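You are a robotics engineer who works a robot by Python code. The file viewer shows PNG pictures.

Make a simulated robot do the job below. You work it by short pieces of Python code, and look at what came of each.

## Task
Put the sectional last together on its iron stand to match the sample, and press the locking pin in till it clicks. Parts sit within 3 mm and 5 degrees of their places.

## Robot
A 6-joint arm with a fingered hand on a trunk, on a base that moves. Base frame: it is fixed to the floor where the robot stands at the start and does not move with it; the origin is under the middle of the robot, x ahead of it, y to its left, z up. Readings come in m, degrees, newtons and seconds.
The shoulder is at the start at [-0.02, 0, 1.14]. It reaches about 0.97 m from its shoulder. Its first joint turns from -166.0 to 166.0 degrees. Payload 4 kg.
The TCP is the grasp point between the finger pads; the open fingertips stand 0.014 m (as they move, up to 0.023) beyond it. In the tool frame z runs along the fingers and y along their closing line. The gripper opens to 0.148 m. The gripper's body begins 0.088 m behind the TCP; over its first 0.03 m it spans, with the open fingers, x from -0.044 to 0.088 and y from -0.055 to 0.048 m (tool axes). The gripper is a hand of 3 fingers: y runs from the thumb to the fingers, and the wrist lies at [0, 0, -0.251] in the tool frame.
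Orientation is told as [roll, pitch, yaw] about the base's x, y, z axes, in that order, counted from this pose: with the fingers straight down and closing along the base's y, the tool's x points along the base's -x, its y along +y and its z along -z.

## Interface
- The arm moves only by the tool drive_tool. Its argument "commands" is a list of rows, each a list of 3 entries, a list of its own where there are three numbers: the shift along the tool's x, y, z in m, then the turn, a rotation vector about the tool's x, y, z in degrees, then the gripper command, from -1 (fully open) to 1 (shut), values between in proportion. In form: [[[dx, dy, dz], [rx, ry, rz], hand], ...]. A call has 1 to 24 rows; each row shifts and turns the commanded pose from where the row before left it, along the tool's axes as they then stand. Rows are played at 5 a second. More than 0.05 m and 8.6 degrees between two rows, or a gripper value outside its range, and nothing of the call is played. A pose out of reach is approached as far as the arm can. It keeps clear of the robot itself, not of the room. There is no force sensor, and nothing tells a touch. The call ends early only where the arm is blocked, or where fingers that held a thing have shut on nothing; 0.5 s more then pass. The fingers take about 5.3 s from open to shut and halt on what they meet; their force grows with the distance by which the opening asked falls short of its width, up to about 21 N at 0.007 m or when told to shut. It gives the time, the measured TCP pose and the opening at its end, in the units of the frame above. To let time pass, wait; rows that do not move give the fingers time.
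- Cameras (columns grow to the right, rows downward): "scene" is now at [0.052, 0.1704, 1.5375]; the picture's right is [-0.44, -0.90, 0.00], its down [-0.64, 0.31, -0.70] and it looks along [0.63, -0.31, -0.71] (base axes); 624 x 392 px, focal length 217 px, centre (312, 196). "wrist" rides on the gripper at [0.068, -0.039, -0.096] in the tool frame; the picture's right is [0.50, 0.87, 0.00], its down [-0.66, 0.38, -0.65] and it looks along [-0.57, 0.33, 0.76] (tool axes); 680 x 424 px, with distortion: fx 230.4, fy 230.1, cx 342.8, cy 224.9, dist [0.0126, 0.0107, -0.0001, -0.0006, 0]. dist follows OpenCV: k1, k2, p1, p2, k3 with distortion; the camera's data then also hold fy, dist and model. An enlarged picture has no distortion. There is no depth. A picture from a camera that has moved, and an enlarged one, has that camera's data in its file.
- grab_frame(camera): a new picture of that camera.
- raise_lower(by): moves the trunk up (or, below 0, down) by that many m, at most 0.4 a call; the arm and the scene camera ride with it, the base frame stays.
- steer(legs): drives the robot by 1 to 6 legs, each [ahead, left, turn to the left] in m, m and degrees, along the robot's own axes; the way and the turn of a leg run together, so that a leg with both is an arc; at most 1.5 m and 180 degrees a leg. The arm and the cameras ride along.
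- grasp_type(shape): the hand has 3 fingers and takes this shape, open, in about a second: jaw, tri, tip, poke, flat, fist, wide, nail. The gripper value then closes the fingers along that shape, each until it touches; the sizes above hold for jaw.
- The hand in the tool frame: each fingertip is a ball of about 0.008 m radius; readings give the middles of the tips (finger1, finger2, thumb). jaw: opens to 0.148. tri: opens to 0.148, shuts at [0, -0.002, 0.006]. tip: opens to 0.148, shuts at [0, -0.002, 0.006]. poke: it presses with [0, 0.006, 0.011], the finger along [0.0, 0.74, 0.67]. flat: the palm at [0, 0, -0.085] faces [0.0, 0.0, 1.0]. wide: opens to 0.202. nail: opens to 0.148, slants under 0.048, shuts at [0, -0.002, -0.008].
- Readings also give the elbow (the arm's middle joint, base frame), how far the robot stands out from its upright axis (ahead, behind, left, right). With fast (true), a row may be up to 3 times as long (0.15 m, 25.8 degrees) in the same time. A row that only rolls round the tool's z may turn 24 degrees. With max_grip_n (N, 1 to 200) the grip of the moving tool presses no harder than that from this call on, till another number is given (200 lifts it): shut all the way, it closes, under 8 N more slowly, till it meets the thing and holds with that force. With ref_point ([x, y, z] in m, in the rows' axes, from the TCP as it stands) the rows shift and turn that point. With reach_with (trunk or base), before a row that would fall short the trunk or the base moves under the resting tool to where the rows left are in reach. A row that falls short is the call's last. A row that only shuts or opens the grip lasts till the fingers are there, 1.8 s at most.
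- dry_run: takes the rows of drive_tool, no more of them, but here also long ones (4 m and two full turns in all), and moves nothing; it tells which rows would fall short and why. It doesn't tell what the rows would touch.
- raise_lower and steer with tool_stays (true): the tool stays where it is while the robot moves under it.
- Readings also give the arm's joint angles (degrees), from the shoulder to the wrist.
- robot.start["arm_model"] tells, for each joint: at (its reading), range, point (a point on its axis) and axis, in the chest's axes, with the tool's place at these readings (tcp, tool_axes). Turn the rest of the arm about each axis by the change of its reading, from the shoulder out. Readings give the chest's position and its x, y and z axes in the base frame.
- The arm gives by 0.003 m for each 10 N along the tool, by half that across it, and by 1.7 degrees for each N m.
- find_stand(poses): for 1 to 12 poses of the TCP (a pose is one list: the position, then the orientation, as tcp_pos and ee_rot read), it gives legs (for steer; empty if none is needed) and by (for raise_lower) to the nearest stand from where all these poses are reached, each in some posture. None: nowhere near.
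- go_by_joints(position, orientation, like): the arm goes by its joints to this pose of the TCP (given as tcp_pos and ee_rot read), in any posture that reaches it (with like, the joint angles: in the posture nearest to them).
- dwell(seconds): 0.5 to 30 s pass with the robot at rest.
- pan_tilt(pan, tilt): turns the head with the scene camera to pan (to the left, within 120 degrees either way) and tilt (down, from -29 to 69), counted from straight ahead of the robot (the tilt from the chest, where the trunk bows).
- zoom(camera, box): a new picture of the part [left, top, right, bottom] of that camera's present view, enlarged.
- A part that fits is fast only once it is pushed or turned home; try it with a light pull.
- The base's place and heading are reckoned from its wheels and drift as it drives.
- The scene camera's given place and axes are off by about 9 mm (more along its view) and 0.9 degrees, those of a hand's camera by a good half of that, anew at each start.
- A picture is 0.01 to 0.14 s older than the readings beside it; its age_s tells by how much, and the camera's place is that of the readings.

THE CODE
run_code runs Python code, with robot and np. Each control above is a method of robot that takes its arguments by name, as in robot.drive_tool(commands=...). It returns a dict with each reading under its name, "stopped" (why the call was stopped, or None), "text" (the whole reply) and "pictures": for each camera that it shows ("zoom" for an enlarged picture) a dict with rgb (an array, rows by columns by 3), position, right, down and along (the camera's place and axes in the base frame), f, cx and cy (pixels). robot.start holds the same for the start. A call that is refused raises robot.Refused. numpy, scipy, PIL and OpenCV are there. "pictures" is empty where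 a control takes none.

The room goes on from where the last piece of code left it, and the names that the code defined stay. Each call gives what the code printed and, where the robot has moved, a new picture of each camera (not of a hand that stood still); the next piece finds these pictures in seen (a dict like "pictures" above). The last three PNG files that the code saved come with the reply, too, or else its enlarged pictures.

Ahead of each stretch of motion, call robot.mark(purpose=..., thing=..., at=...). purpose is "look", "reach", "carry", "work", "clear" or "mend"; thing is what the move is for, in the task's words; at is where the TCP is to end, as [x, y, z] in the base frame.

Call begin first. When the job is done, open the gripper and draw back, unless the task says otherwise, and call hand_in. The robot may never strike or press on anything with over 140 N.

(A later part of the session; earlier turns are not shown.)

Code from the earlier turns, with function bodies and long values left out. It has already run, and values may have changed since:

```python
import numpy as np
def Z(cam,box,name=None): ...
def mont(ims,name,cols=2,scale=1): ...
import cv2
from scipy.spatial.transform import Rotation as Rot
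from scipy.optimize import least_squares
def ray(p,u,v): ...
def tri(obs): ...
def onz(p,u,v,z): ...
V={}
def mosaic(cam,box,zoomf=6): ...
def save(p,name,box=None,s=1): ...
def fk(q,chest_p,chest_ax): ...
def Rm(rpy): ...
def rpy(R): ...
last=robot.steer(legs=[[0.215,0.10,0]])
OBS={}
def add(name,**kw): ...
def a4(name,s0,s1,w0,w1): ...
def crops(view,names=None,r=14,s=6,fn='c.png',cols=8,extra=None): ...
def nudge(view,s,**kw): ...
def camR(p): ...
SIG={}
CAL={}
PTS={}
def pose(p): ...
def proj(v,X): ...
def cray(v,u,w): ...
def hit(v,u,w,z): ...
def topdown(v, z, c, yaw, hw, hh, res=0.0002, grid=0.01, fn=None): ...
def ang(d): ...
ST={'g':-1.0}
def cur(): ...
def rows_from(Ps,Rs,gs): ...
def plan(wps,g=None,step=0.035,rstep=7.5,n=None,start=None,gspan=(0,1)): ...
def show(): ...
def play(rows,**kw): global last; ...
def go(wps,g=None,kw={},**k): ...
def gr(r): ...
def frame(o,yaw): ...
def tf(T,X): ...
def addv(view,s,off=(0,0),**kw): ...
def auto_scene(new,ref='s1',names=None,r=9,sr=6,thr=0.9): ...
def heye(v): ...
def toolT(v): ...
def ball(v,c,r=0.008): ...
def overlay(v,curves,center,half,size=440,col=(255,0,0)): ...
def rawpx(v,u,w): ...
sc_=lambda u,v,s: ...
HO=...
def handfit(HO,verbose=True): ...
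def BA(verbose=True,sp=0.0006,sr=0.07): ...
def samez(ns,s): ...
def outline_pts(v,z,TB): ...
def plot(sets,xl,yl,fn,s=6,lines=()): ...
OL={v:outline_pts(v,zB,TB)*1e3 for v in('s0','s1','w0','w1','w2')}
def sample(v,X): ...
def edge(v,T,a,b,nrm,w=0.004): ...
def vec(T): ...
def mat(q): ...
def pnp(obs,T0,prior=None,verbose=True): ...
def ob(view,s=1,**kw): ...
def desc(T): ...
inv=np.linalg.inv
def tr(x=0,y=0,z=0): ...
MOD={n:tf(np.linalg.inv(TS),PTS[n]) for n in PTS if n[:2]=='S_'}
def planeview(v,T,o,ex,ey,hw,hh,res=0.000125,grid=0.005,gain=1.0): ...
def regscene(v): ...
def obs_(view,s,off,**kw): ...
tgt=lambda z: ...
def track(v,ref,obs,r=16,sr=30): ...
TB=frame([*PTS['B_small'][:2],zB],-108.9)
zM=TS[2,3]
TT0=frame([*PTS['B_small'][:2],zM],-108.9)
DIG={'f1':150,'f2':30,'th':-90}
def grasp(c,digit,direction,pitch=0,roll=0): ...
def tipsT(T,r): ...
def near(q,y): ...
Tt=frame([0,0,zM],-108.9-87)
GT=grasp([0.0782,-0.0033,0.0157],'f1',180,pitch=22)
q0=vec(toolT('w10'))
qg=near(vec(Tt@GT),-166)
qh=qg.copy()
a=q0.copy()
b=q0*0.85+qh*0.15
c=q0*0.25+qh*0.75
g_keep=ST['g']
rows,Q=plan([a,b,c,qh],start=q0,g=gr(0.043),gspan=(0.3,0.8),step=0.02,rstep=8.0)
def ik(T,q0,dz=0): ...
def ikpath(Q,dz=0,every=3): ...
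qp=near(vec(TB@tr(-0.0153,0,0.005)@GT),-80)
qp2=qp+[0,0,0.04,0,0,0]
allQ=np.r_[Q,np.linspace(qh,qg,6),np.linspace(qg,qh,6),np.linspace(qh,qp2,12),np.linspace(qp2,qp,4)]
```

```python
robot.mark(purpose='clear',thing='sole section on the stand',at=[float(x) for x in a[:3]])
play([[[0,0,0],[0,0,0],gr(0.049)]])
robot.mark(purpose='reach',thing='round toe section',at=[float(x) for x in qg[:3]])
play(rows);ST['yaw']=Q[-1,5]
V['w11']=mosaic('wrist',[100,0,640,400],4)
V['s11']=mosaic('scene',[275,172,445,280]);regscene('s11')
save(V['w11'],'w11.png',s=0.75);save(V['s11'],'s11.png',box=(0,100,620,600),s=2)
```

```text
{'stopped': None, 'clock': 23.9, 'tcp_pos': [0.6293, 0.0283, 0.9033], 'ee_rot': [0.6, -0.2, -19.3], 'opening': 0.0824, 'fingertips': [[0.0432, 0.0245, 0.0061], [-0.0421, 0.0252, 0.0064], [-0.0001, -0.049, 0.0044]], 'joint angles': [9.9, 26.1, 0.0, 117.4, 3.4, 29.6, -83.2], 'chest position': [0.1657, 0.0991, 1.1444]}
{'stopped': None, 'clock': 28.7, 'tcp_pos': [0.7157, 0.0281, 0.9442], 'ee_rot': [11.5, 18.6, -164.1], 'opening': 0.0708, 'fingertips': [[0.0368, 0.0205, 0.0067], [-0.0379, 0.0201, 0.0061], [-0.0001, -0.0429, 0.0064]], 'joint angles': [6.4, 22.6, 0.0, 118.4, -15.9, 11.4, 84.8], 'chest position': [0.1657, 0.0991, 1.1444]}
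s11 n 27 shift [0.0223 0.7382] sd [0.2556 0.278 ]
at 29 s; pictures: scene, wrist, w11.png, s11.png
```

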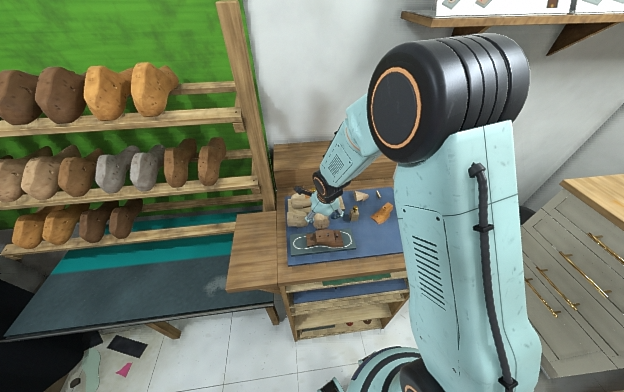

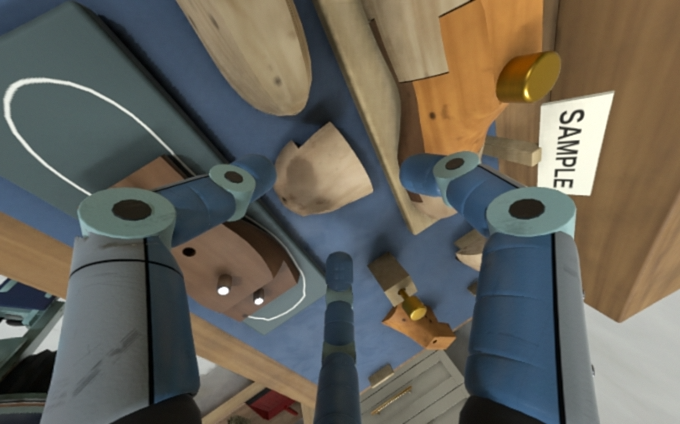

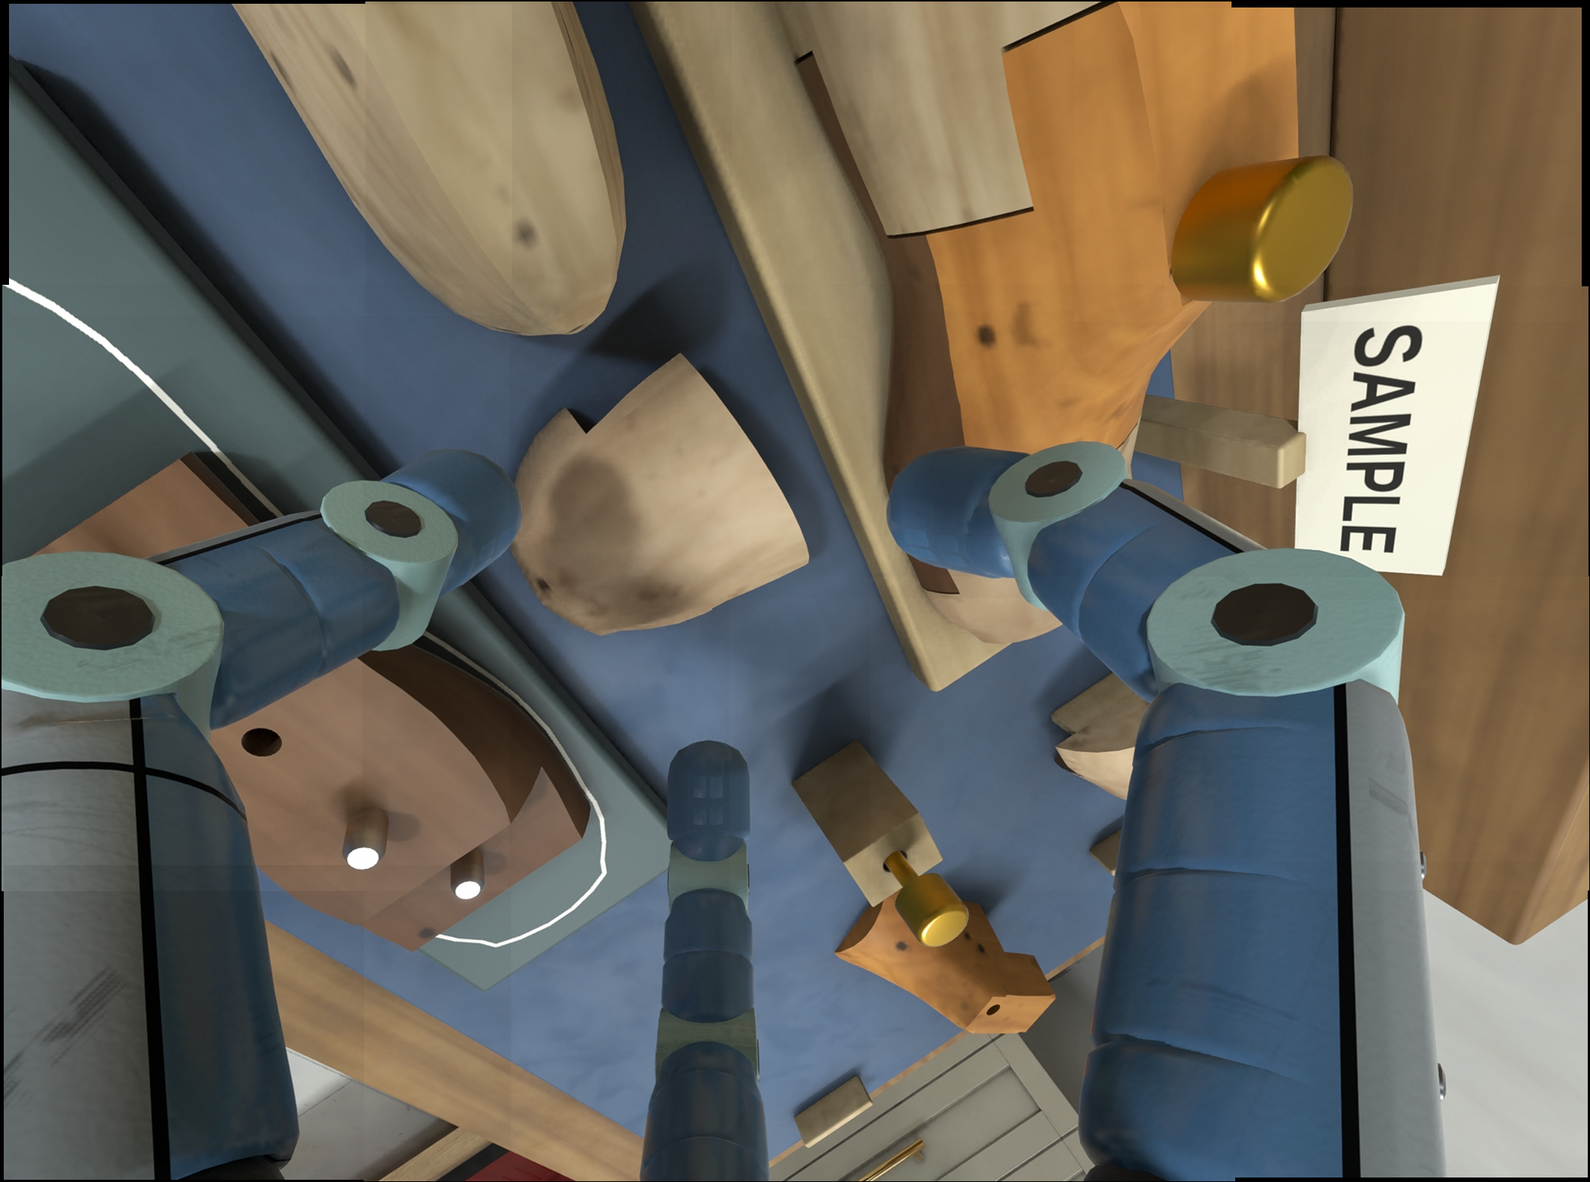

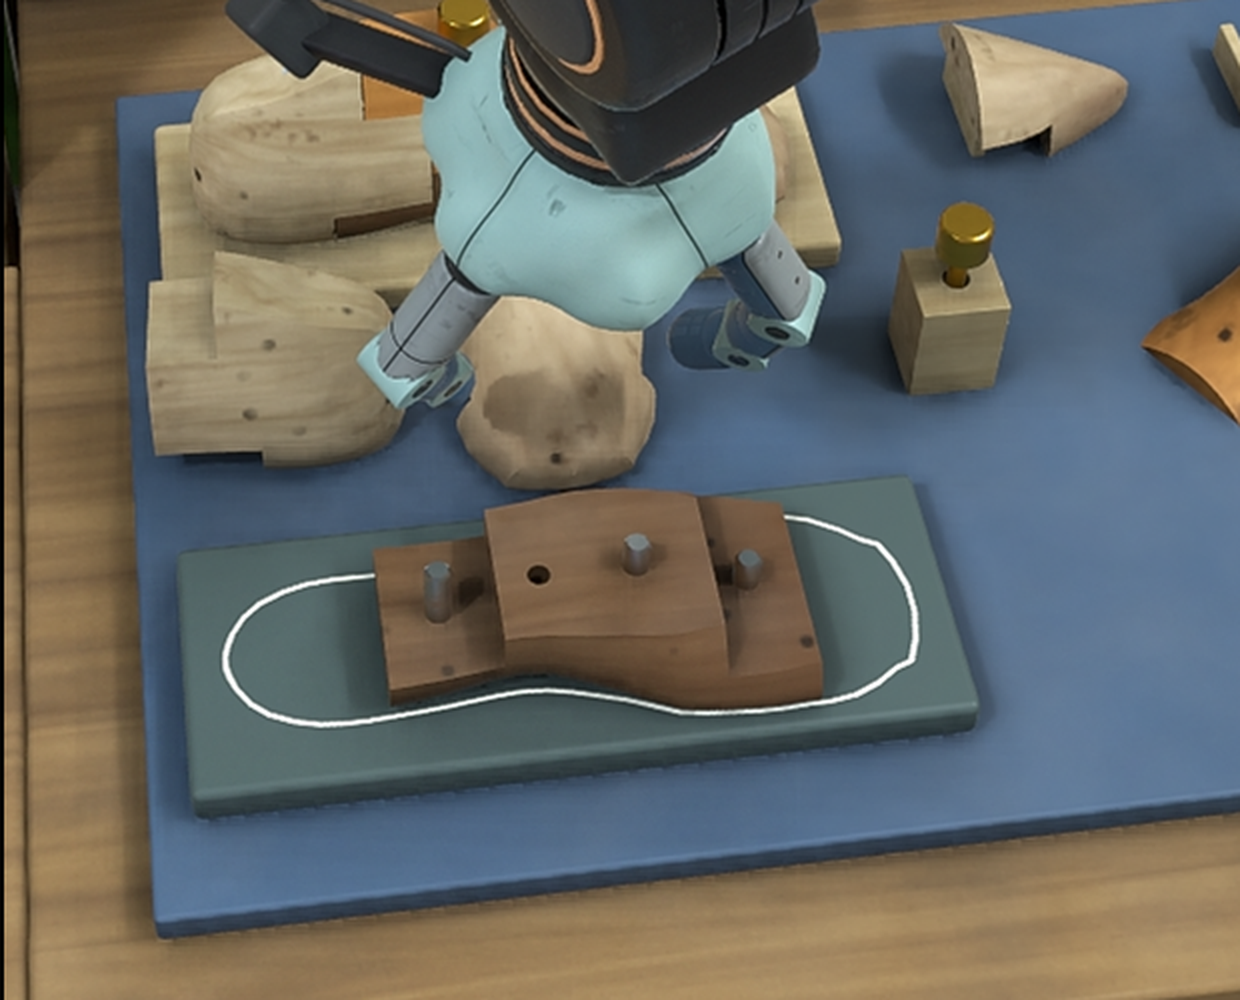

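```python
def adds(view,s,off,**kw):
    o=np.array([V['s1']['cx']-V[view]['cx'],V['s1']['cy']-V[view]['cy']])
    addv('s1',s,np.array(off)+o,**kw)
addv('w11',0.75,H_k5=(526,233),H_k1=(345,65),H_k2=(279,68),T_knot=(543,584),T_bR=(681,353),T_iR=(587,433),M_knot=(986,335),M_c3=(886,237),M_c4=(813,53),M_c5=(1033,209),M_c6=(1003,50),
 sign_TL=(1498,283),sign_TR=(1443,575),O_cR=(496,944),O_cL=(603,872),P_top=(944,926),I_hole=(993,1009),I_fR=(836,952),box_NL=(844,863),box_NR=(873,906),
 A_hole=(261.5,742),A_pI=(362.5,858),A_pT=(467.5,889.5),A_knot=(428,933),A_hL=(190,453),A_fL=(542,767))
add('I_fR',w11=None);addv('w11',0.75,I_fL=(836,952))
add('I_fL',w11=None)
adds('s11',2,(0,100),A_hole=(538.5,574.5),A_pI=(638,541),A_pT=(749,557),A_pH=(437.5,569),A_knot=(807,641),A_hL=(373,549),A_fL=(703,496),T_iR=(471,397))
addv('w10',0.75,A_hole=(840,655),A_pI=(718.5,652),A_pT=(535,517),A_knot=(526.5,324.5),A_pH=(967.5,738))
add('T_bR',s0=None);SIG['T_iR']=0.0003
BA()
yS=ang(PTS['S_pT']-PTS['S_pH']);TS=frame([*PTS['S_hole'][:2],PTS['S_hole'][2]-0.028],yS)
MOD.update({n:tf(np.linalg.inv(TS),PTS[n]) for n in PTS if n[:2]=='S_'})
zB=PTS['O_cR'][2];TB=frame([*PTS['B_small'][:2],zB],-108.9);zM=TS[2,3];print('zB,zM',zB,zM)
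TT0=frame([*PTS['B_small'][:2],zM],-108.9)
for n in PTS:
    if n[:2] in('H_','T_','A_'): print(n,(tf(inv(TT0),PTS[n])*1e3).round(1),end=' | ')
print();print(vec(toolT('w11')),CAL['d']['w11']*1e3)
```

```text
rms px 0.79 cost 520 n 509
wrist [3.17 1.82 1.25] [ 0.1  -0.27  0.07] sd [0.49 0.74 1.01] [0.05 0.07 0.11]
  bad I_iL s0 [-1.3  1.4]
  bad B_big w5 [-2.7  2. ]
  bad H_k2 s0 [2.1 1.1]
  bad box_NR s0 [ 0.  -3.9]
  bad M_c5 s0 [-0.2 -2.2]
  bad M_c6 s0 [ 0.9 -1.7]
  bad M_k2 w5 [ 0.1 -2. ]
  bad H_tL s0 [-0.9  3.8]
  bad H_fL s1 [1.1 1.7]
  bad A_fL s1 [-4.   3.4]
zB,zM 0.8889992083154618 0.8743144207664238
T_knot [-0.2 57.9 17. ] | T_bL [ 36.5 115.8  15.3] | T_iL [32.1 88.9 14.7] | H_k1 [-84.7  84.4  53.8] | H_k2 [-92.6  77.1  30.4] | H_k3 [-48.6  83.8  23.1] | H_k4 [-44.1  94.   37.4] | H_k5 [-60.   93.   55.5] | H_tR [-97.6 109.9  69.5] | H_tL [-99.6  88.   69.3] | H_fL [-120.9   81.9   51.7] | H_fR [-119.1  115.7   51.3] | H_bL [-122.1   77.4   14.4] | H_uL [-89.6  74.6  15.1] | T_bR [-25.5 113.   13.9] | T_iR [-23.   86.1  15.9] | A_hole [-15.5  -0.   42.6] | A_pI [12.4 -0.2 53.6] | A_pT [45.3 -0.4 39.9] | A_knot [ 58.2 -23.5  29.4] | A_hL [-60.1  25.4  27. ] | A_fL [36.6 29.7 26.2] | A_pH [-44.3   0.3  50.6] | 
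[   0.7147    0.0285    0.9435   11.5723   18.5909 -163.8259] [-0.1314  0.1368  0.6469 -0.8213  1.2839  1.773 ]
at 29 s; pictures: none, as the robot has not moved
```

```python
OBS.pop('A_fL');PTS.pop('A_fL');add('box_NR',s0=None);add('H_tL',s0=None);add('B_big',w5=None)
Tt=frame([0,0,zM],-108.9-87.3);Tt[:2,3]=((PTS['T_bL']+PTS['T_bR'])/2-tf(Tt,[0.0502,-0.0008,0]))[:2]
MOD.update({n:tf(inv(Tt),PTS[n]) for n in PTS if n[:2]=='T_'})
for n in MOD:
    if n[0]=='T': print(n,(MOD[n]*1e3).round(1))
GT=grasp([0.0784,-0.0033,0.016],'f1',180,pitch=22)
q0=vec(toolT('w11'));qg=near(vec(Tt@GT),-166);print(qg)
robot.mark(purpose='reach',thing='round toe section',at=[float(x) for x in qg[:3]])
go([qg+[0,0,0.025,0,0,0],qg],start=q0,n=6)
V['w12']=mosaic('wrist',[100,0,640,400],4)
save(V['w12'],'w12.png',s=0.75);Z('scene',[280,195,360,245],'z.png')
```

```text
T_knot [106.4  -9.2  17. ]
T_bL [50.3 30.2 15.3]
T_iL [77.  24.6 14.7]
T_bR [ 50.1 -31.8  13.9]
T_iR [ 77.2 -30.6  15.9]
[   0.7158    0.027     0.8959   11.4208   18.9304 -164.2898]
{'stopped': None, 'clock': 30.5, 'tcp_pos': [0.7173, 0.0258, 0.8967], 'ee_rot': [11.2, 19.2, -164.3], 'opening': 0.0708, 'fingertips': [[0.0368, 0.0205, 0.0067], [-0.0379, 0.0201, 0.0061], [-0.0001, -0.0429, 0.0064]], 'joint angles': [6.6, 28.7, 0.0, 118.7, -33.9, 4.9, 103.3], 'chest position': [0.1656, 0.0991, 1.1444]}
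at 30 s; pictures: scene, wrist, w12.png, z.png
```

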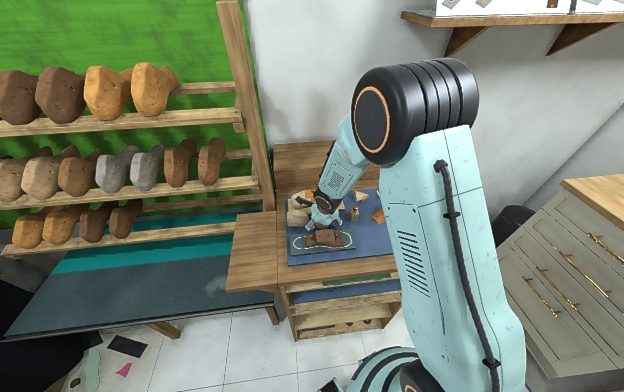

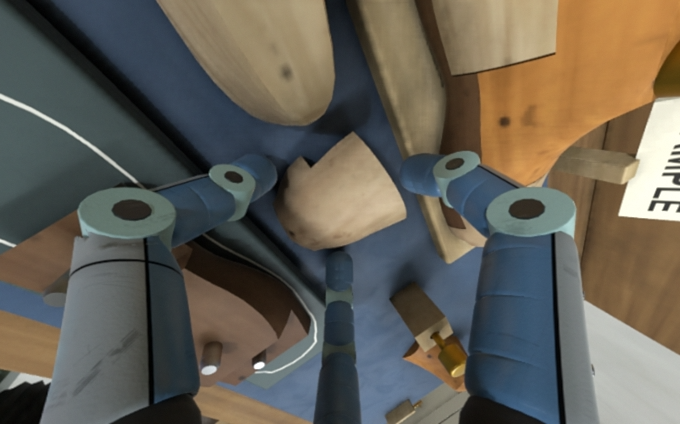

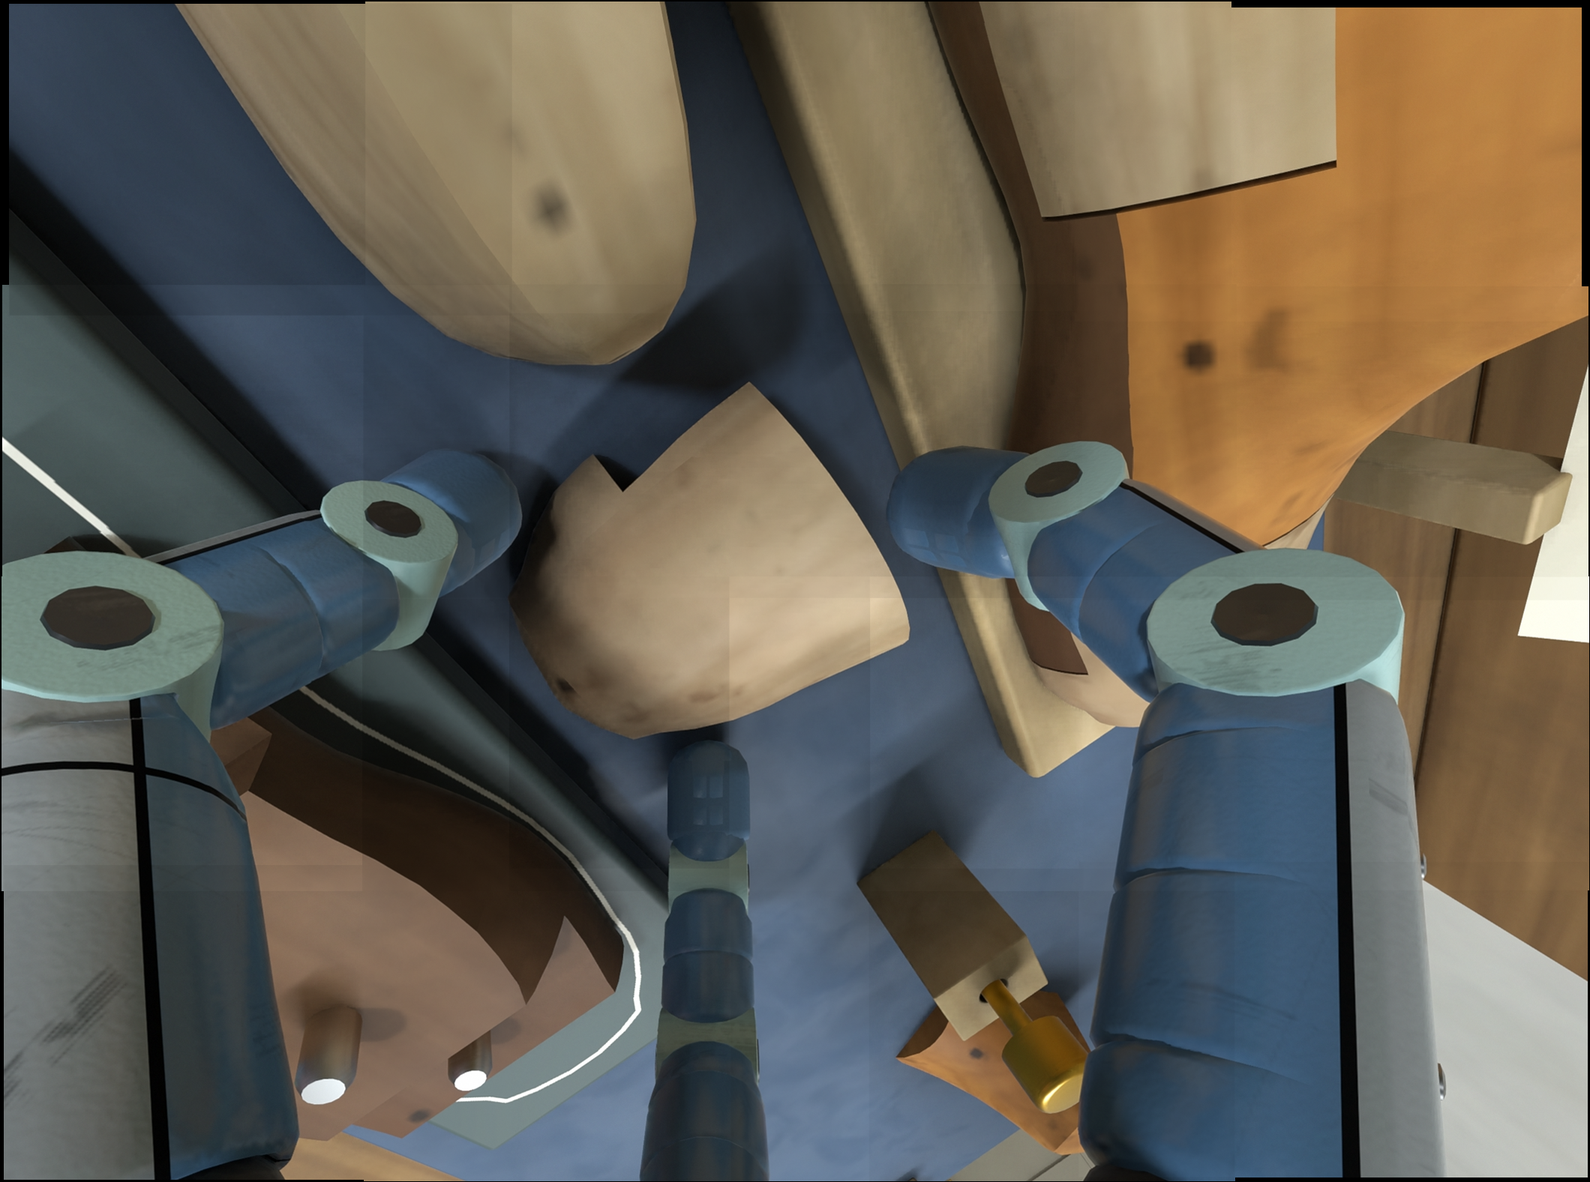

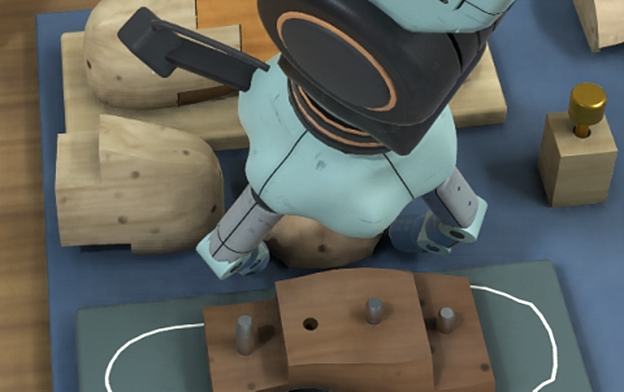

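```python
addv('w12',0.75,H_k5=(552,209),T_knot=(565,685),T_bR=(750,382),T_iR=(623,491.5),T_uR=(595,454.5),M_knot=(1198,355),M_c3=(1041,217),M_c5=(1336,164),M_c1=(1087,673),O_cR=(507,1101),O_cL=(639,1010),
 A_pI=(323,1091),A_pT=(470,1080),A_knot=(418,1116),box_NL=(933,998),box_NR=(963,1041),sign_TR=(1518,635),T_s1=(714,546),T_s2=(705,695),T_s3=(683,467))
addv('w11',0.75,T_uR=(568,408),M_c1=(959,593),T_s1=(657,474),T_s3=(632,417))
addv('s1',1.5,T_s2=(437,454));addv('w10',0.75,T_s2=(521,740))
for n in('T_s1','T_s2','T_s3'): SIG[n]=0.0004
BA()
zB=PTS['O_cR'][2];TB=frame([*PTS['B_small'][:2],zB],-108.9);zM=PTS['S_hole'][2]-0.028;TT0=frame([*PTS['B_small'][:2],zM],-108.9)
yT=(ang(PTS['T_bL']-PTS['T_bR'])+ang(PTS['T_iL']-PTS['T_iR']))/2-90;print(yT+108.9,zM)
Tt=frame([0,0,zM],yT);Tt[:2,3]=((PTS['T_bL']+PTS['T_bR'])/2-tf(Tt,[0.0502,-0.0008,0]))[:2]
MOD.update({n:tf(inv(Tt),PTS[n]) for n in PTS if n[:2]=='T_'})
for n in MOD:
    if n[0]=='T': print(n,(MOD[n]*1e3).round(1))
print(vec(toolT('w12')));print(tf(inv(Tt)@toolT('w12'),last['fingertips'])*1e3)
```

```text
rms px 16.90 cost 579 n 542
wrist [3.08 1.81 1.24] [ 0.12 -0.27  0.09] sd [0.44 0.71 1.01] [0.04 0.07 0.1 ]
  bad I_iL s0 [-1.3  1.4]
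  bad H_k2 s0 [2.1 1.1]
  bad sign_TR w12 [315.1  31.9]
  bad O_cL w11 [2.  0.7]
  bad M_c5 s0 [-0.2 -2.2]
  bad M_c6 s0 [ 0.9 -1.6]
  bad M_k2 w5 [ 0.1 -2. ]
  bad H_fL s1 [1.  1.7]
  bad T_s2 s1 [ 5.3 -8.7]
  bad T_s2 w10 [ 9.2 -5.1]
-87.1469324055303 0.8743920557581836
T_knot [106.4  -9.4  17. ]
T_bL [50.3 30.2 15.3]
T_iL [77.  24.5 14.7]
T_bR [ 50.1 -31.8  14.1]
T_iR [ 77.2 -30.7  16. ]
T_uR [ 77.1 -33.9   0.2]
T_s1 [ 70.2 -15.9  21.6]
T_s2 [87.4  6.1 24. ]
T_s3 [ 66.7 -27.   13.4]
[   0.7155    0.0273    0.8964   11.2858   19.1646 -164.4824]
[[ 39.4265  -4.0248  31.6357]
 [ 99.9567  32.5639   7.5948]
 [ 98.3127 -40.8867   8.08  ]]
at 30 s; pictures: none, as the robot has not moved
```

```python
add('sign_TR',w12=None)
for n in('T_s2','T_s3','T_s1'): OBS.pop(n);PTS.pop(n)
play([[[0,0,0],[0,0,0],1]],max_grip_n=8)
V['w13']=mosaic('wrist',[200,100,480,310],4)
save(V['w13'],'w13.png')
```

```text
{'stopped': None, 'clock': 32.0, 'tcp_pos': [0.7148, 0.0261, 0.8964], 'ee_rot': [11.2, 19.2, -164.4], 'opening': 0.0511, 'fingertips': [[0.0279, 0.0164, 0.0046], [-0.029, 0.0171, 0.0051], [0.0008, -0.0299, 0.005]], 'joint angles': [6.6, 28.5, 0.0, 118.8, -33.3, 5.0, 102.7], 'chest position': [0.1654, 0.099, 1.1444]}
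at 32 s; pictures: scene, wrist, w13.png
```

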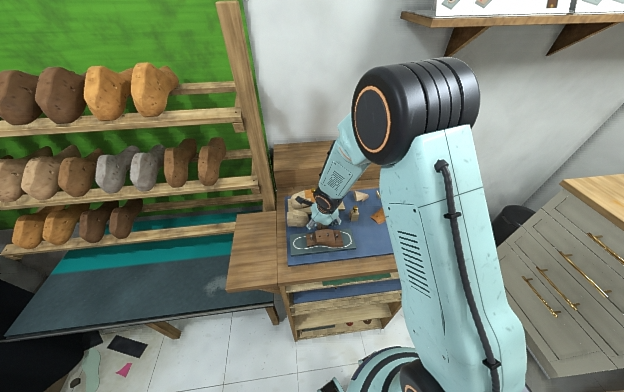

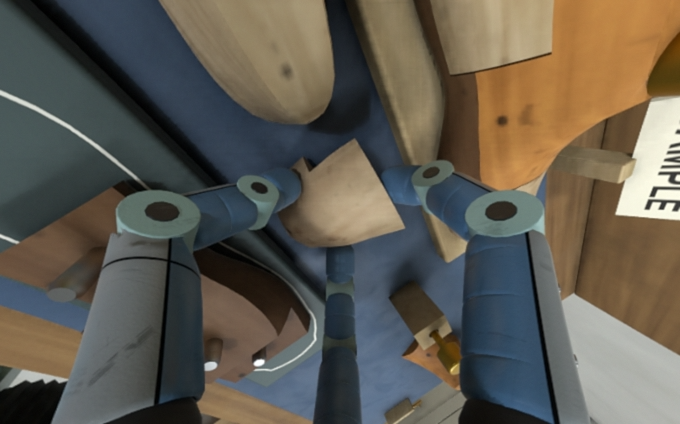

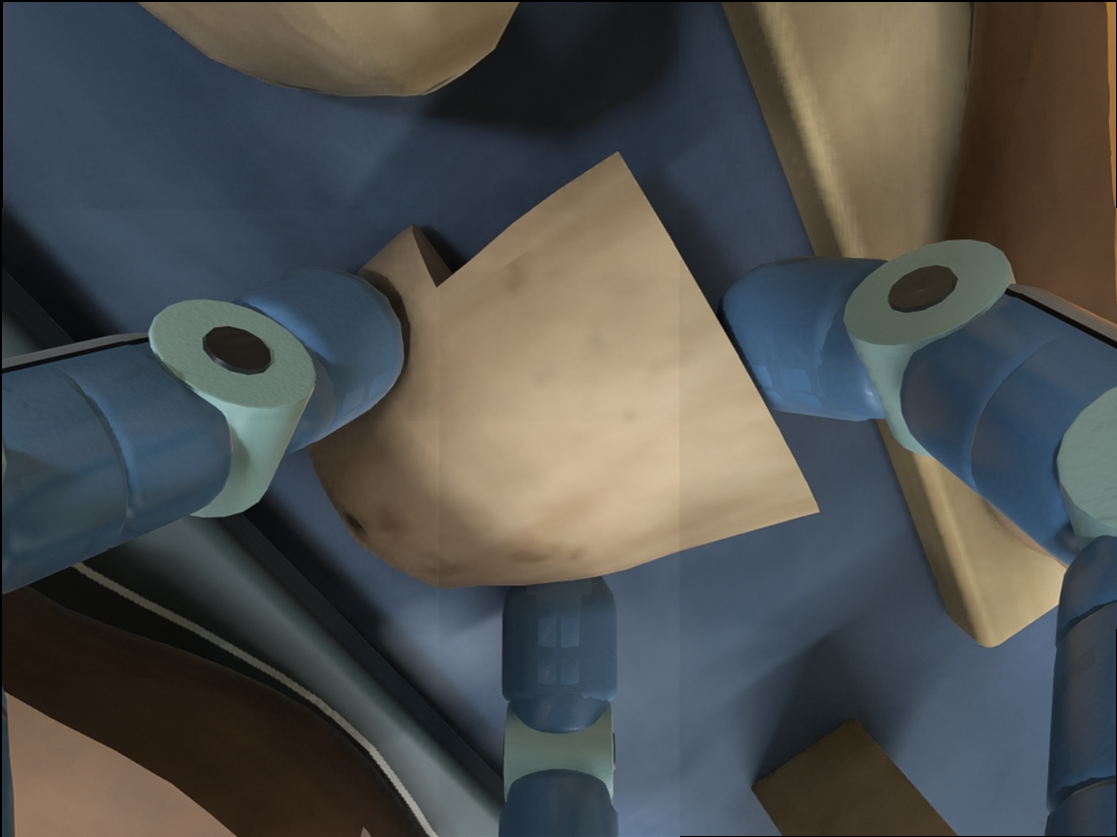

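```python
V['w13']['R'],V['w13']['P']=pose('w12')
o13=ob('w13',T_bR=(618,151),T_iR=(437,287),T_uR=(413,224),T_knot=(352,520))
T13=pnp(o13,Tt);print(desc(inv(Tt)@T13))
print('tips in toe',tf(inv(T13)@toolT('w13'),last['fingertips'])*1e3)
print({n:(tf(inv(Tt)@T13,MOD[n])*1e3).round(1).tolist() for n in('T_bR','T_bL','T_uR','T_knot')})
def onplane(v,T,px,axis,val,s=1):
    out=[]
    for u in px:
        o,d=cray(v,*sc_(*u,s));o=tf(inv(T),o);d=T[:3,:3].T@d;out.append(o+d*(val-o[axis])/d[axis])
    return np.array(out)
print(onplane('s1',Tt,[(338,401),(357,376),(380,363),(400,358),(425,356),(450,358),(470,365),(482,378)],0,0.0502,1.5)*1e3)
print(onplane('w10',Tt,[(405,755),(420,795),(450,828),(480,846),(520,852),(550,849),(575,840)],0,0.0502,.75)*1e3)
V['s13']=mosaic('scene',[275,172,445,280]);regscene('s13');save(V['s13'],'s13.png',box=(100,200,450,450),s=3)
```

```text
pnp res [0.8 0.3 1.  0.6]
(array([ 0.81,  2.66, 10.21]), array([-1.82,  8.74, -1.3 ]))
tips in toe [[ 45.014   -5.5924  26.6767]
 [ 92.0089  24.5326  15.617 ]
 [ 90.7075 -31.0981  14.8517]]
{'T_bR': [51.9, -29.9, 17.5], 'T_bL': [53.4, 32.2, 16.7], 'T_uR': [76.4, -33.0, -0.3], 'T_knot': [108.3, -8.6, 11.1]}
[[ 50.2    -32.0678  13.9813]
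 [ 50.2    -23.8407  28.7069]
 [ 50.2    -13.9903  35.0331]
 [ 50.2     -5.4078  36.4339]
 [ 50.2      5.4018  35.4361]
 [ 50.2     16.3648  31.8254]
 [ 50.2     25.3733  25.3503]
 [ 50.2     31.1345  15.5271]]
[[ 50.2     30.164   14.8881]
 [ 50.2     23.4188  25.4986]
 [ 50.2     13.5047  32.7444]
 [ 50.2      4.5117  35.8421]
 [ 50.2     -6.927   35.1435]
 [ 50.2    -15.6324  32.4907]
 [ 50.2    -23.0917  28.2719]]
s13 n 20 shift [-0.4505  0.861 ] sd [0.3695 0.1465]
at 32 s; pictures: s13.png
```

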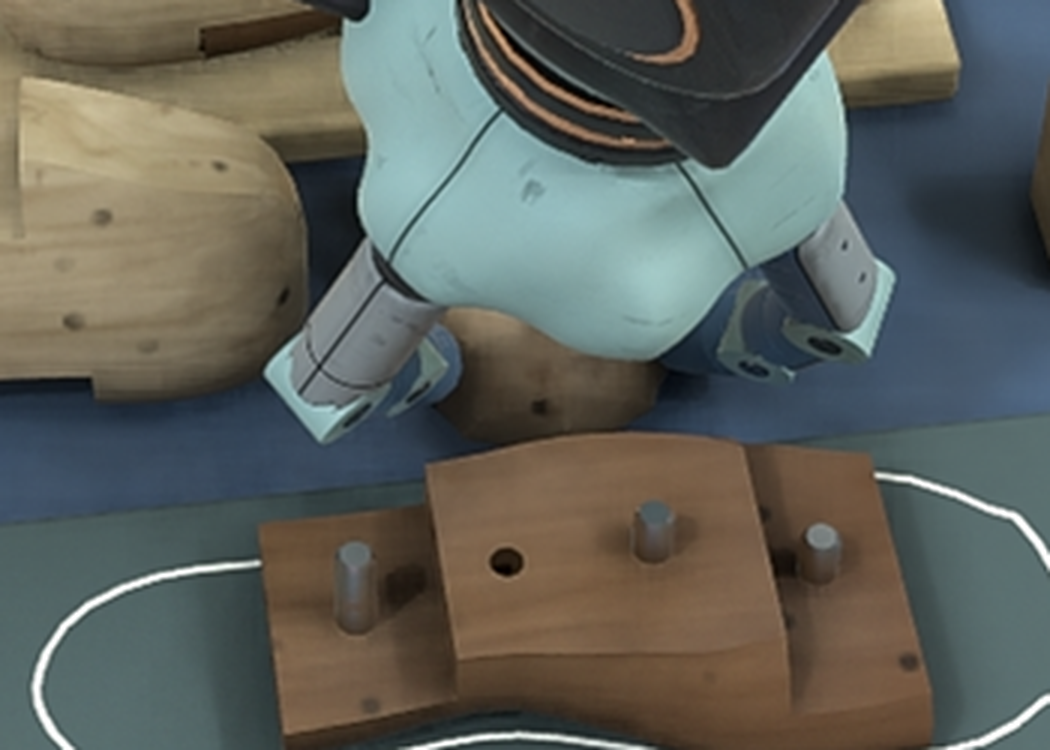

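```python
def bgmask(v,excl=()):
    im=cv2.GaussianBlur(V[v]['rgb'],(0,0),0.7).astype(int);m=((im[...,2]-im[...,0])>0).astype(np.uint8)
    for (l,t,r,b,s) in excl: m[int(t/s):int(b/s),int(l/s):int(r/s)]=0
    return m
def carve(T,lo,hi,views,res=0.0005):
    g=np.stack(np.meshgrid(*[np.arange(a,b,res) for a,b in zip(lo,hi)],indexing='ij'),-1);X=tf(T,g.reshape(-1,3));keep=np.ones(len(X),bool)
    for v,ex in views.items():
        m=bgmask(v,ex);uv=np.round(proj(v,X)).astype(int);ok=(uv[:,0]>=0)&(uv[:,1]>=0)&(uv[:,0]<m.shape[1])&(uv[:,1]<m.shape[0])
        bg=np.zeros(len(X),bool);bg[ok]=m[uv[ok,1],uv[ok,0]]>0;keep&=~bg
    return g,keep.reshape(g.shape[:3])
vw={'s0':(),'s1':(),'w0':[(560,400,766,926,1)],'w1':[(740,1220,925,1537,1)],'w2':(),'w10':[(580,600,700,1100,.75)],'w8':[(580,600,700,1100,.75)],'w11':[(0,400,524,750,.75)],'w12':()}
gT,kT=carve(Tt,(0.0502,-0.04,0),(0.115,0.04,0.04),vw)
from scipy.ndimage import binary_erosion
def contour2(k): return k&~binary_erosion(k)
def sec(g,k,axis,val,ax2):
    i=np.argmin(abs(np.moveaxis(g[...,axis],axis,0)[:,0,0]-val));kk=np.take(k,i,axis);gg=np.take(g,i,axis)
    return gg[contour2(kk)][:,ax2]*1e3
def big(S): return np.repeat(S,1+201//max(len(S),1),0)
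A=plot([big(sec(gT,kT,0,x,[1,2])) for x in(0.06,0.078,0.085,0.091,0.097,0.103,0.107)],(-40,40),(-2,40),None,s=8)
B=plot([big(sec(gT,kT,1,y,[0,2])) for y in(-0.004,0.008,-0.016)],(40,120),(-2,40),None,s=8)
C=plot([big(sec(gT,kT,2,z,[0,1])) for z in(0.004,0.008,0.012,0.0155,0.02)]+[OL['s1'][:,:2]+[15.3,0]],(40,120),(-40,40),None,s=8)
mont([np.r_[A,B],C],'m1.png')
mont([np.clip(overlay(v,[],tf(Tt,[0.065,0.01,0.008]),0.035).astype(float)*1.8,0,255).astype(np.uint8) for v in('w0','w2','w5','w3b','w10','s0')],'m2.png',cols=3)
```

```text
at 32 s; pictures: m1.png, m2.png
```

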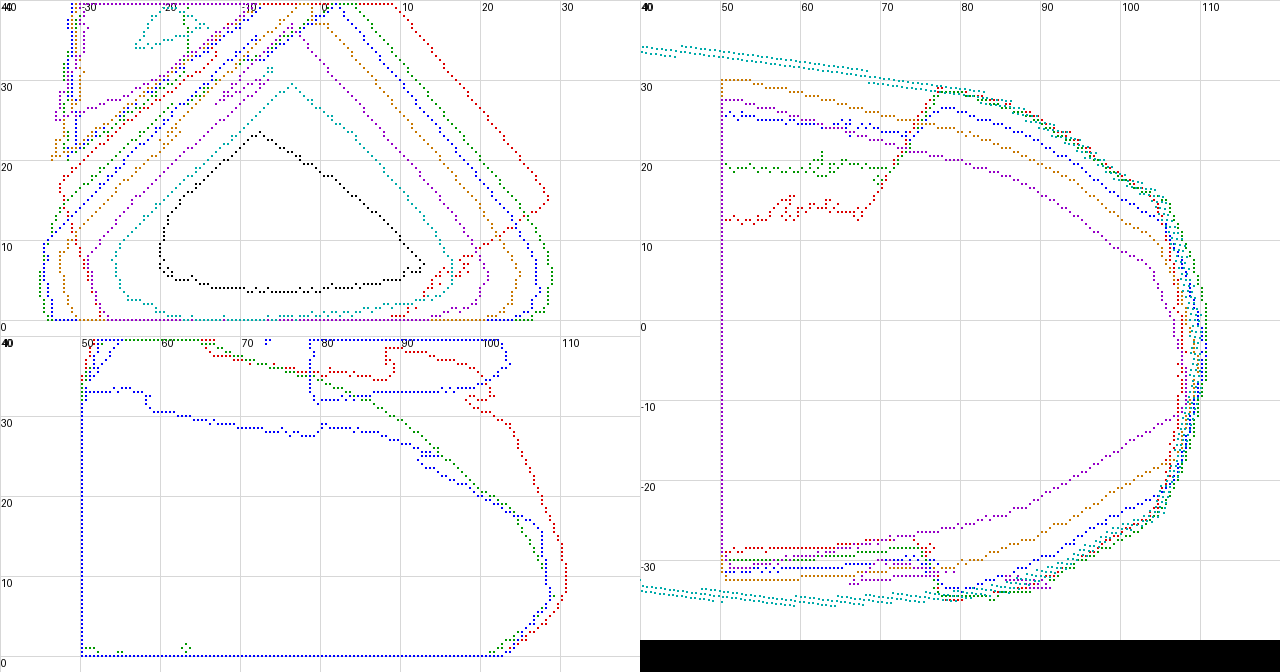

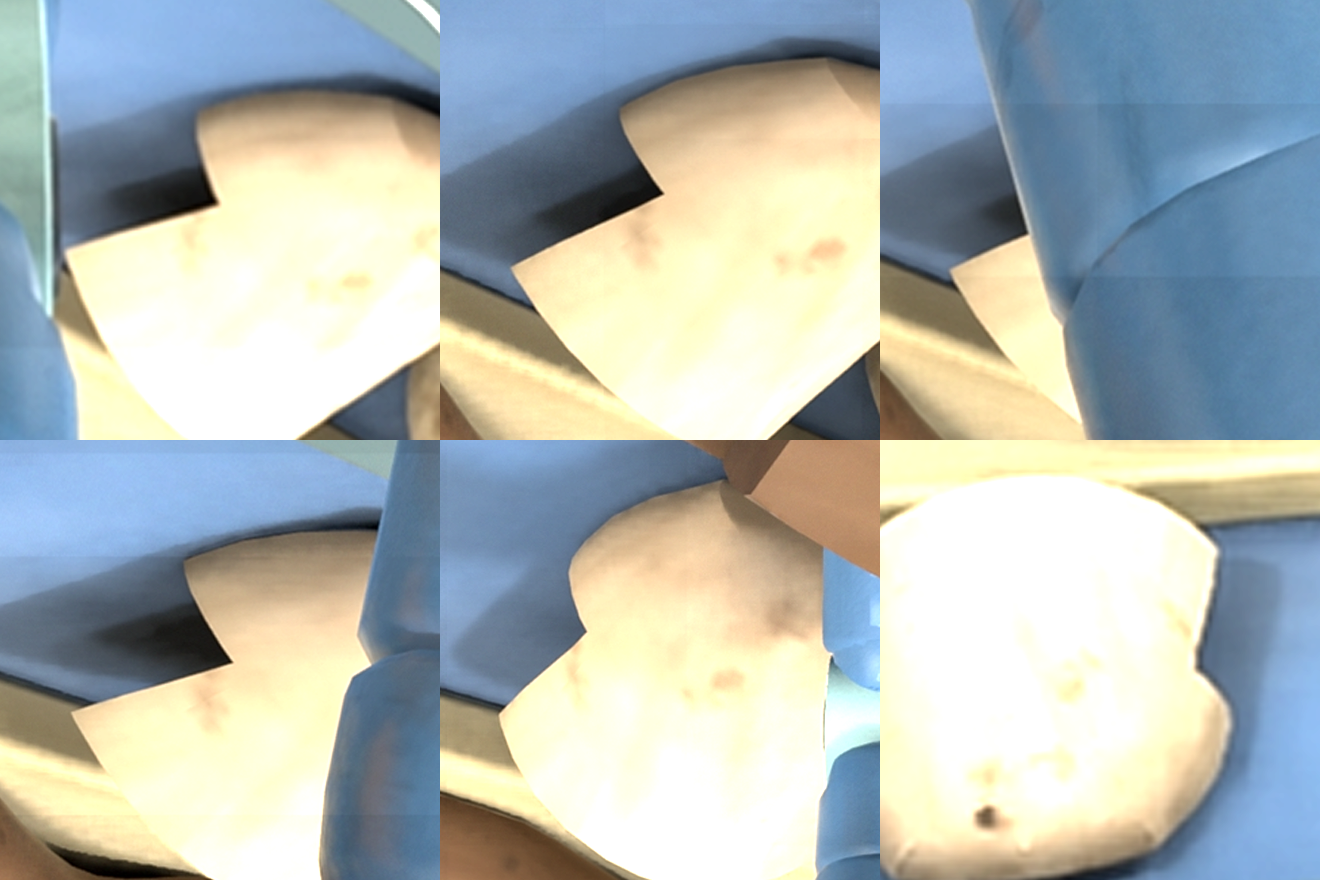

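```python
robot.mark(purpose='mend',thing='round toe section (grip anew, lower)',at=[0.718,0.0265,0.894])
play([[[0,0,0],[0,0,0],gr(0.042)]])
V['w14']=mosaic('wrist',[100,0,640,400],4)
save(V['w14'],'w14.png',s=0.75)
```

```text
{'stopped': None, 'clock': 32.9, 'tcp_pos': [0.716, 0.0256, 0.8961], 'ee_rot': [11.2, 19.2, -164.3], 'opening': 0.0689, 'fingertips': [[0.0363, 0.0212, 0.0058], [-0.0371, 0.0212, 0.0051], [0.0001, -0.0417, 0.0053]], 'joint angles': [6.7, 28.7, 0.0, 118.7, -33.7, 4.9, 103.1], 'chest position': [0.1656, 0.0991, 1.1443]}
at 33 s; pictures: scene, wrist, w14.png
```

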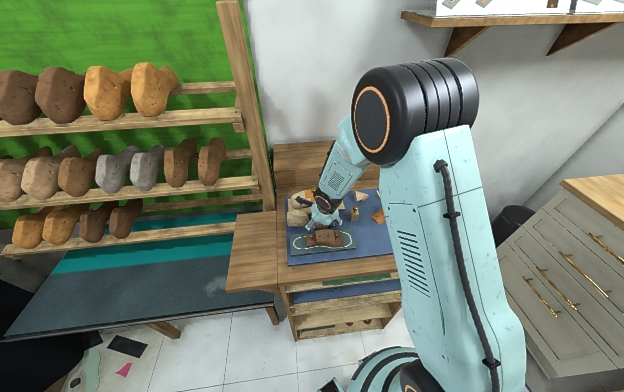

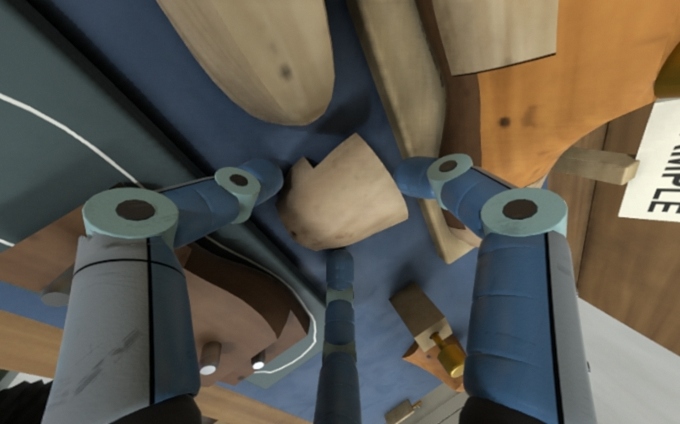

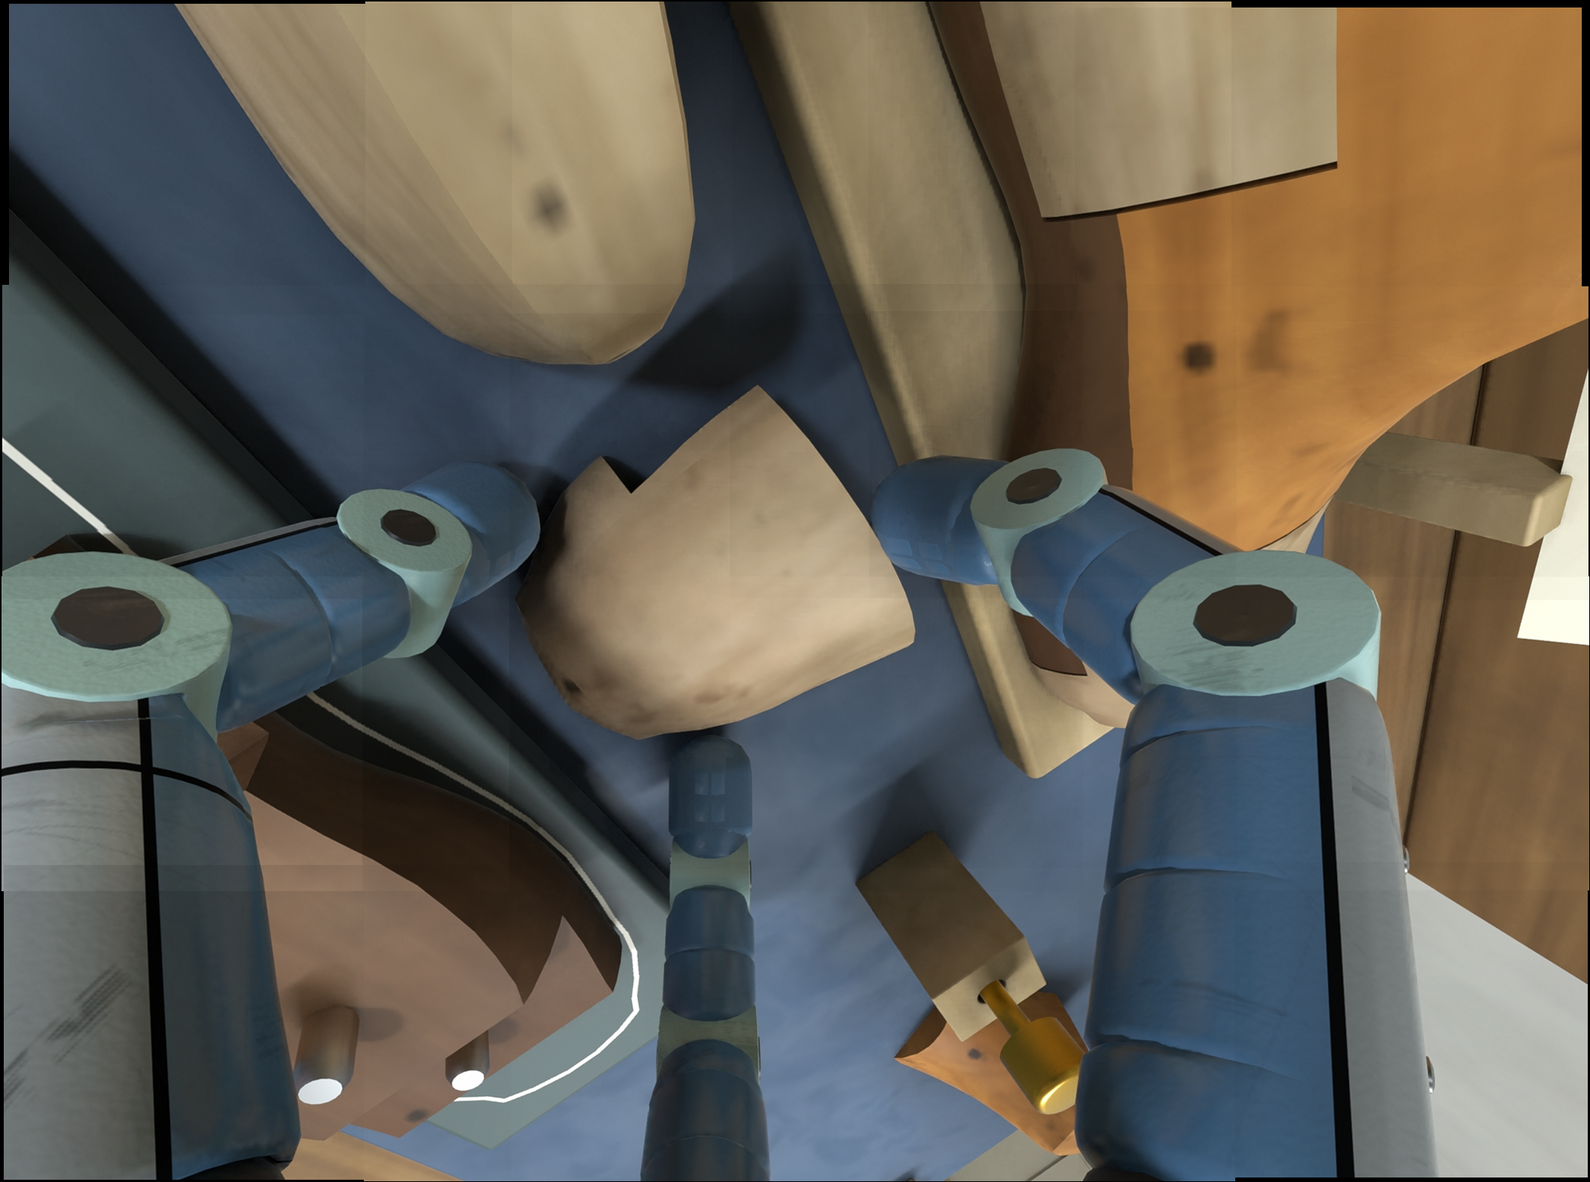

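```python
def relocate(v,ref,r=20,sr=40,skip=('T_',),verbose=False):
    import io,contextlib
    o=[(ref,n,OBS[n][ref]) for n in OBS if ref in OBS[n] and n in PTS and not n.startswith(skip)]
    with contextlib.redirect_stdout(io.StringIO()): t=track(v,ref,o,r=r,sr=sr)
    locate(v,{n:u-(OBS[n][ref]-proj(ref,PTS[n])) for _,n,u in t})
def locate(v,pts,s=None):
    if s: pts={n:np.array(sc_(*u,s)) for n,u in pts.items()}
    V[v].pop('R',None);V[v].pop('P',None);R,P=pose(v);p=V[v]
    X=np.array([PTS[n] for n in pts]);U=(np.array(list(pts.values()))-[p['cx'],p['cy']])/p['f']
    sg=np.hypot(0.5/1300,np.array([SIG.get(n,0.00015) for n in pts])/np.linalg.norm(X-P,axis=1))
    def res(x):
        c=(X-P-x[:3])@(Rot.from_rotvec(x[3:]).as_matrix()@R)
        return np.r_[((c[:,:2]/c[:,2:]-U)/sg[:,None]).ravel(),x[:3]/0.0008,x[3:]/np.radians(0.12)]
    s=least_squares(res,np.zeros(6),x_scale=1e-3,loss='soft_l1',f_scale=2)
    p['R']=Rot.from_rotvec(s.x[3:]).as_matrix()@R;p['P']=P+s.x[:3]
    print('locate',v,len(pts),np.linalg.norm(s.fun[:-6].reshape(-1,2),axis=1).round(1),(s.x[:3]*1e3).round(1))
relocate('w14','w12');relocate('w13','w12')
T13=pnp(o13,Tt);print(desc(inv(Tt)@T13));print('tips in toe',tf(inv(T13)@toolT('w13'),V['w13']['read']['fingertips'])*1e3)
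o14=ob('w14',0.75,T_bR=(757.5,385),T_iR=(631,493.5),T_uR=(604,456.5),T_knot=(572,685))
T14=pnp(o14,Tt,prior=(0.003,1.0));print(desc(inv(Tt)@T14))
q0=vec(toolT('w14'));print(q0)
GT=grasp([0.0765,-0.0037,0.0138],'f1',180,pitch=22)
Tn=frame([*T14[:2,3],zM],desc(T14)[1][2])
qg=near(vec(Tn@GT),-166);qg[3:]=q0[3:];print(qg)
go([qg],start=q0,n=2)
V['w15']=mosaic('wrist',[100,0,640,400],4);relocate('w15','w12',sr=60)
print(vec(toolT('w15')));print(tf(inv(Tn)@toolT('w15'),last['fingertips'])*1e3)
save(np.clip(V['w15']['rgb']*1.5,0,255).astype(np.uint8),'w15.png',box=(400,400,1500,1250))
```

```text
locate w14 11 [0.1 0.1 0.  0.7 0.2 0.1 0.3 0.2 0.  0.  0.7] [0.4 0.4 0.1]
Traceback (most recent call last):
  File "code42", line 17, in <module>
    relocate('w14','w12');relocate('w13','w12')
                          ~~~~~~~~^^^^^^^^^^^^^
  File "code42", line 5, in relocate
    locate(v,{n:u-(OBS[n][ref]-proj(ref,PTS[n])) for _,n,u in t})
    ~~~~~~^^^^^^^^^^^^^^^^^^^^^^^^^^^^^^^^^^^^^^^^^^^^^^^^^^^^^^^
  File "code42", line 9, in locate
    X=np.array([PTS[n] for n in pts]);U=(np.array(list(pts.values()))-[p['cx'],p['cy']])/p['f']
                                         ~~~~~~~~~~~~~~~~~~~~~~~~~~~~^~~~~~~~~~~~~~~~~~
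ValueError: operands could not be broadcast together with shapes (0,) (2,)
at 33 s; pictures: none, as the robot has not moved
```

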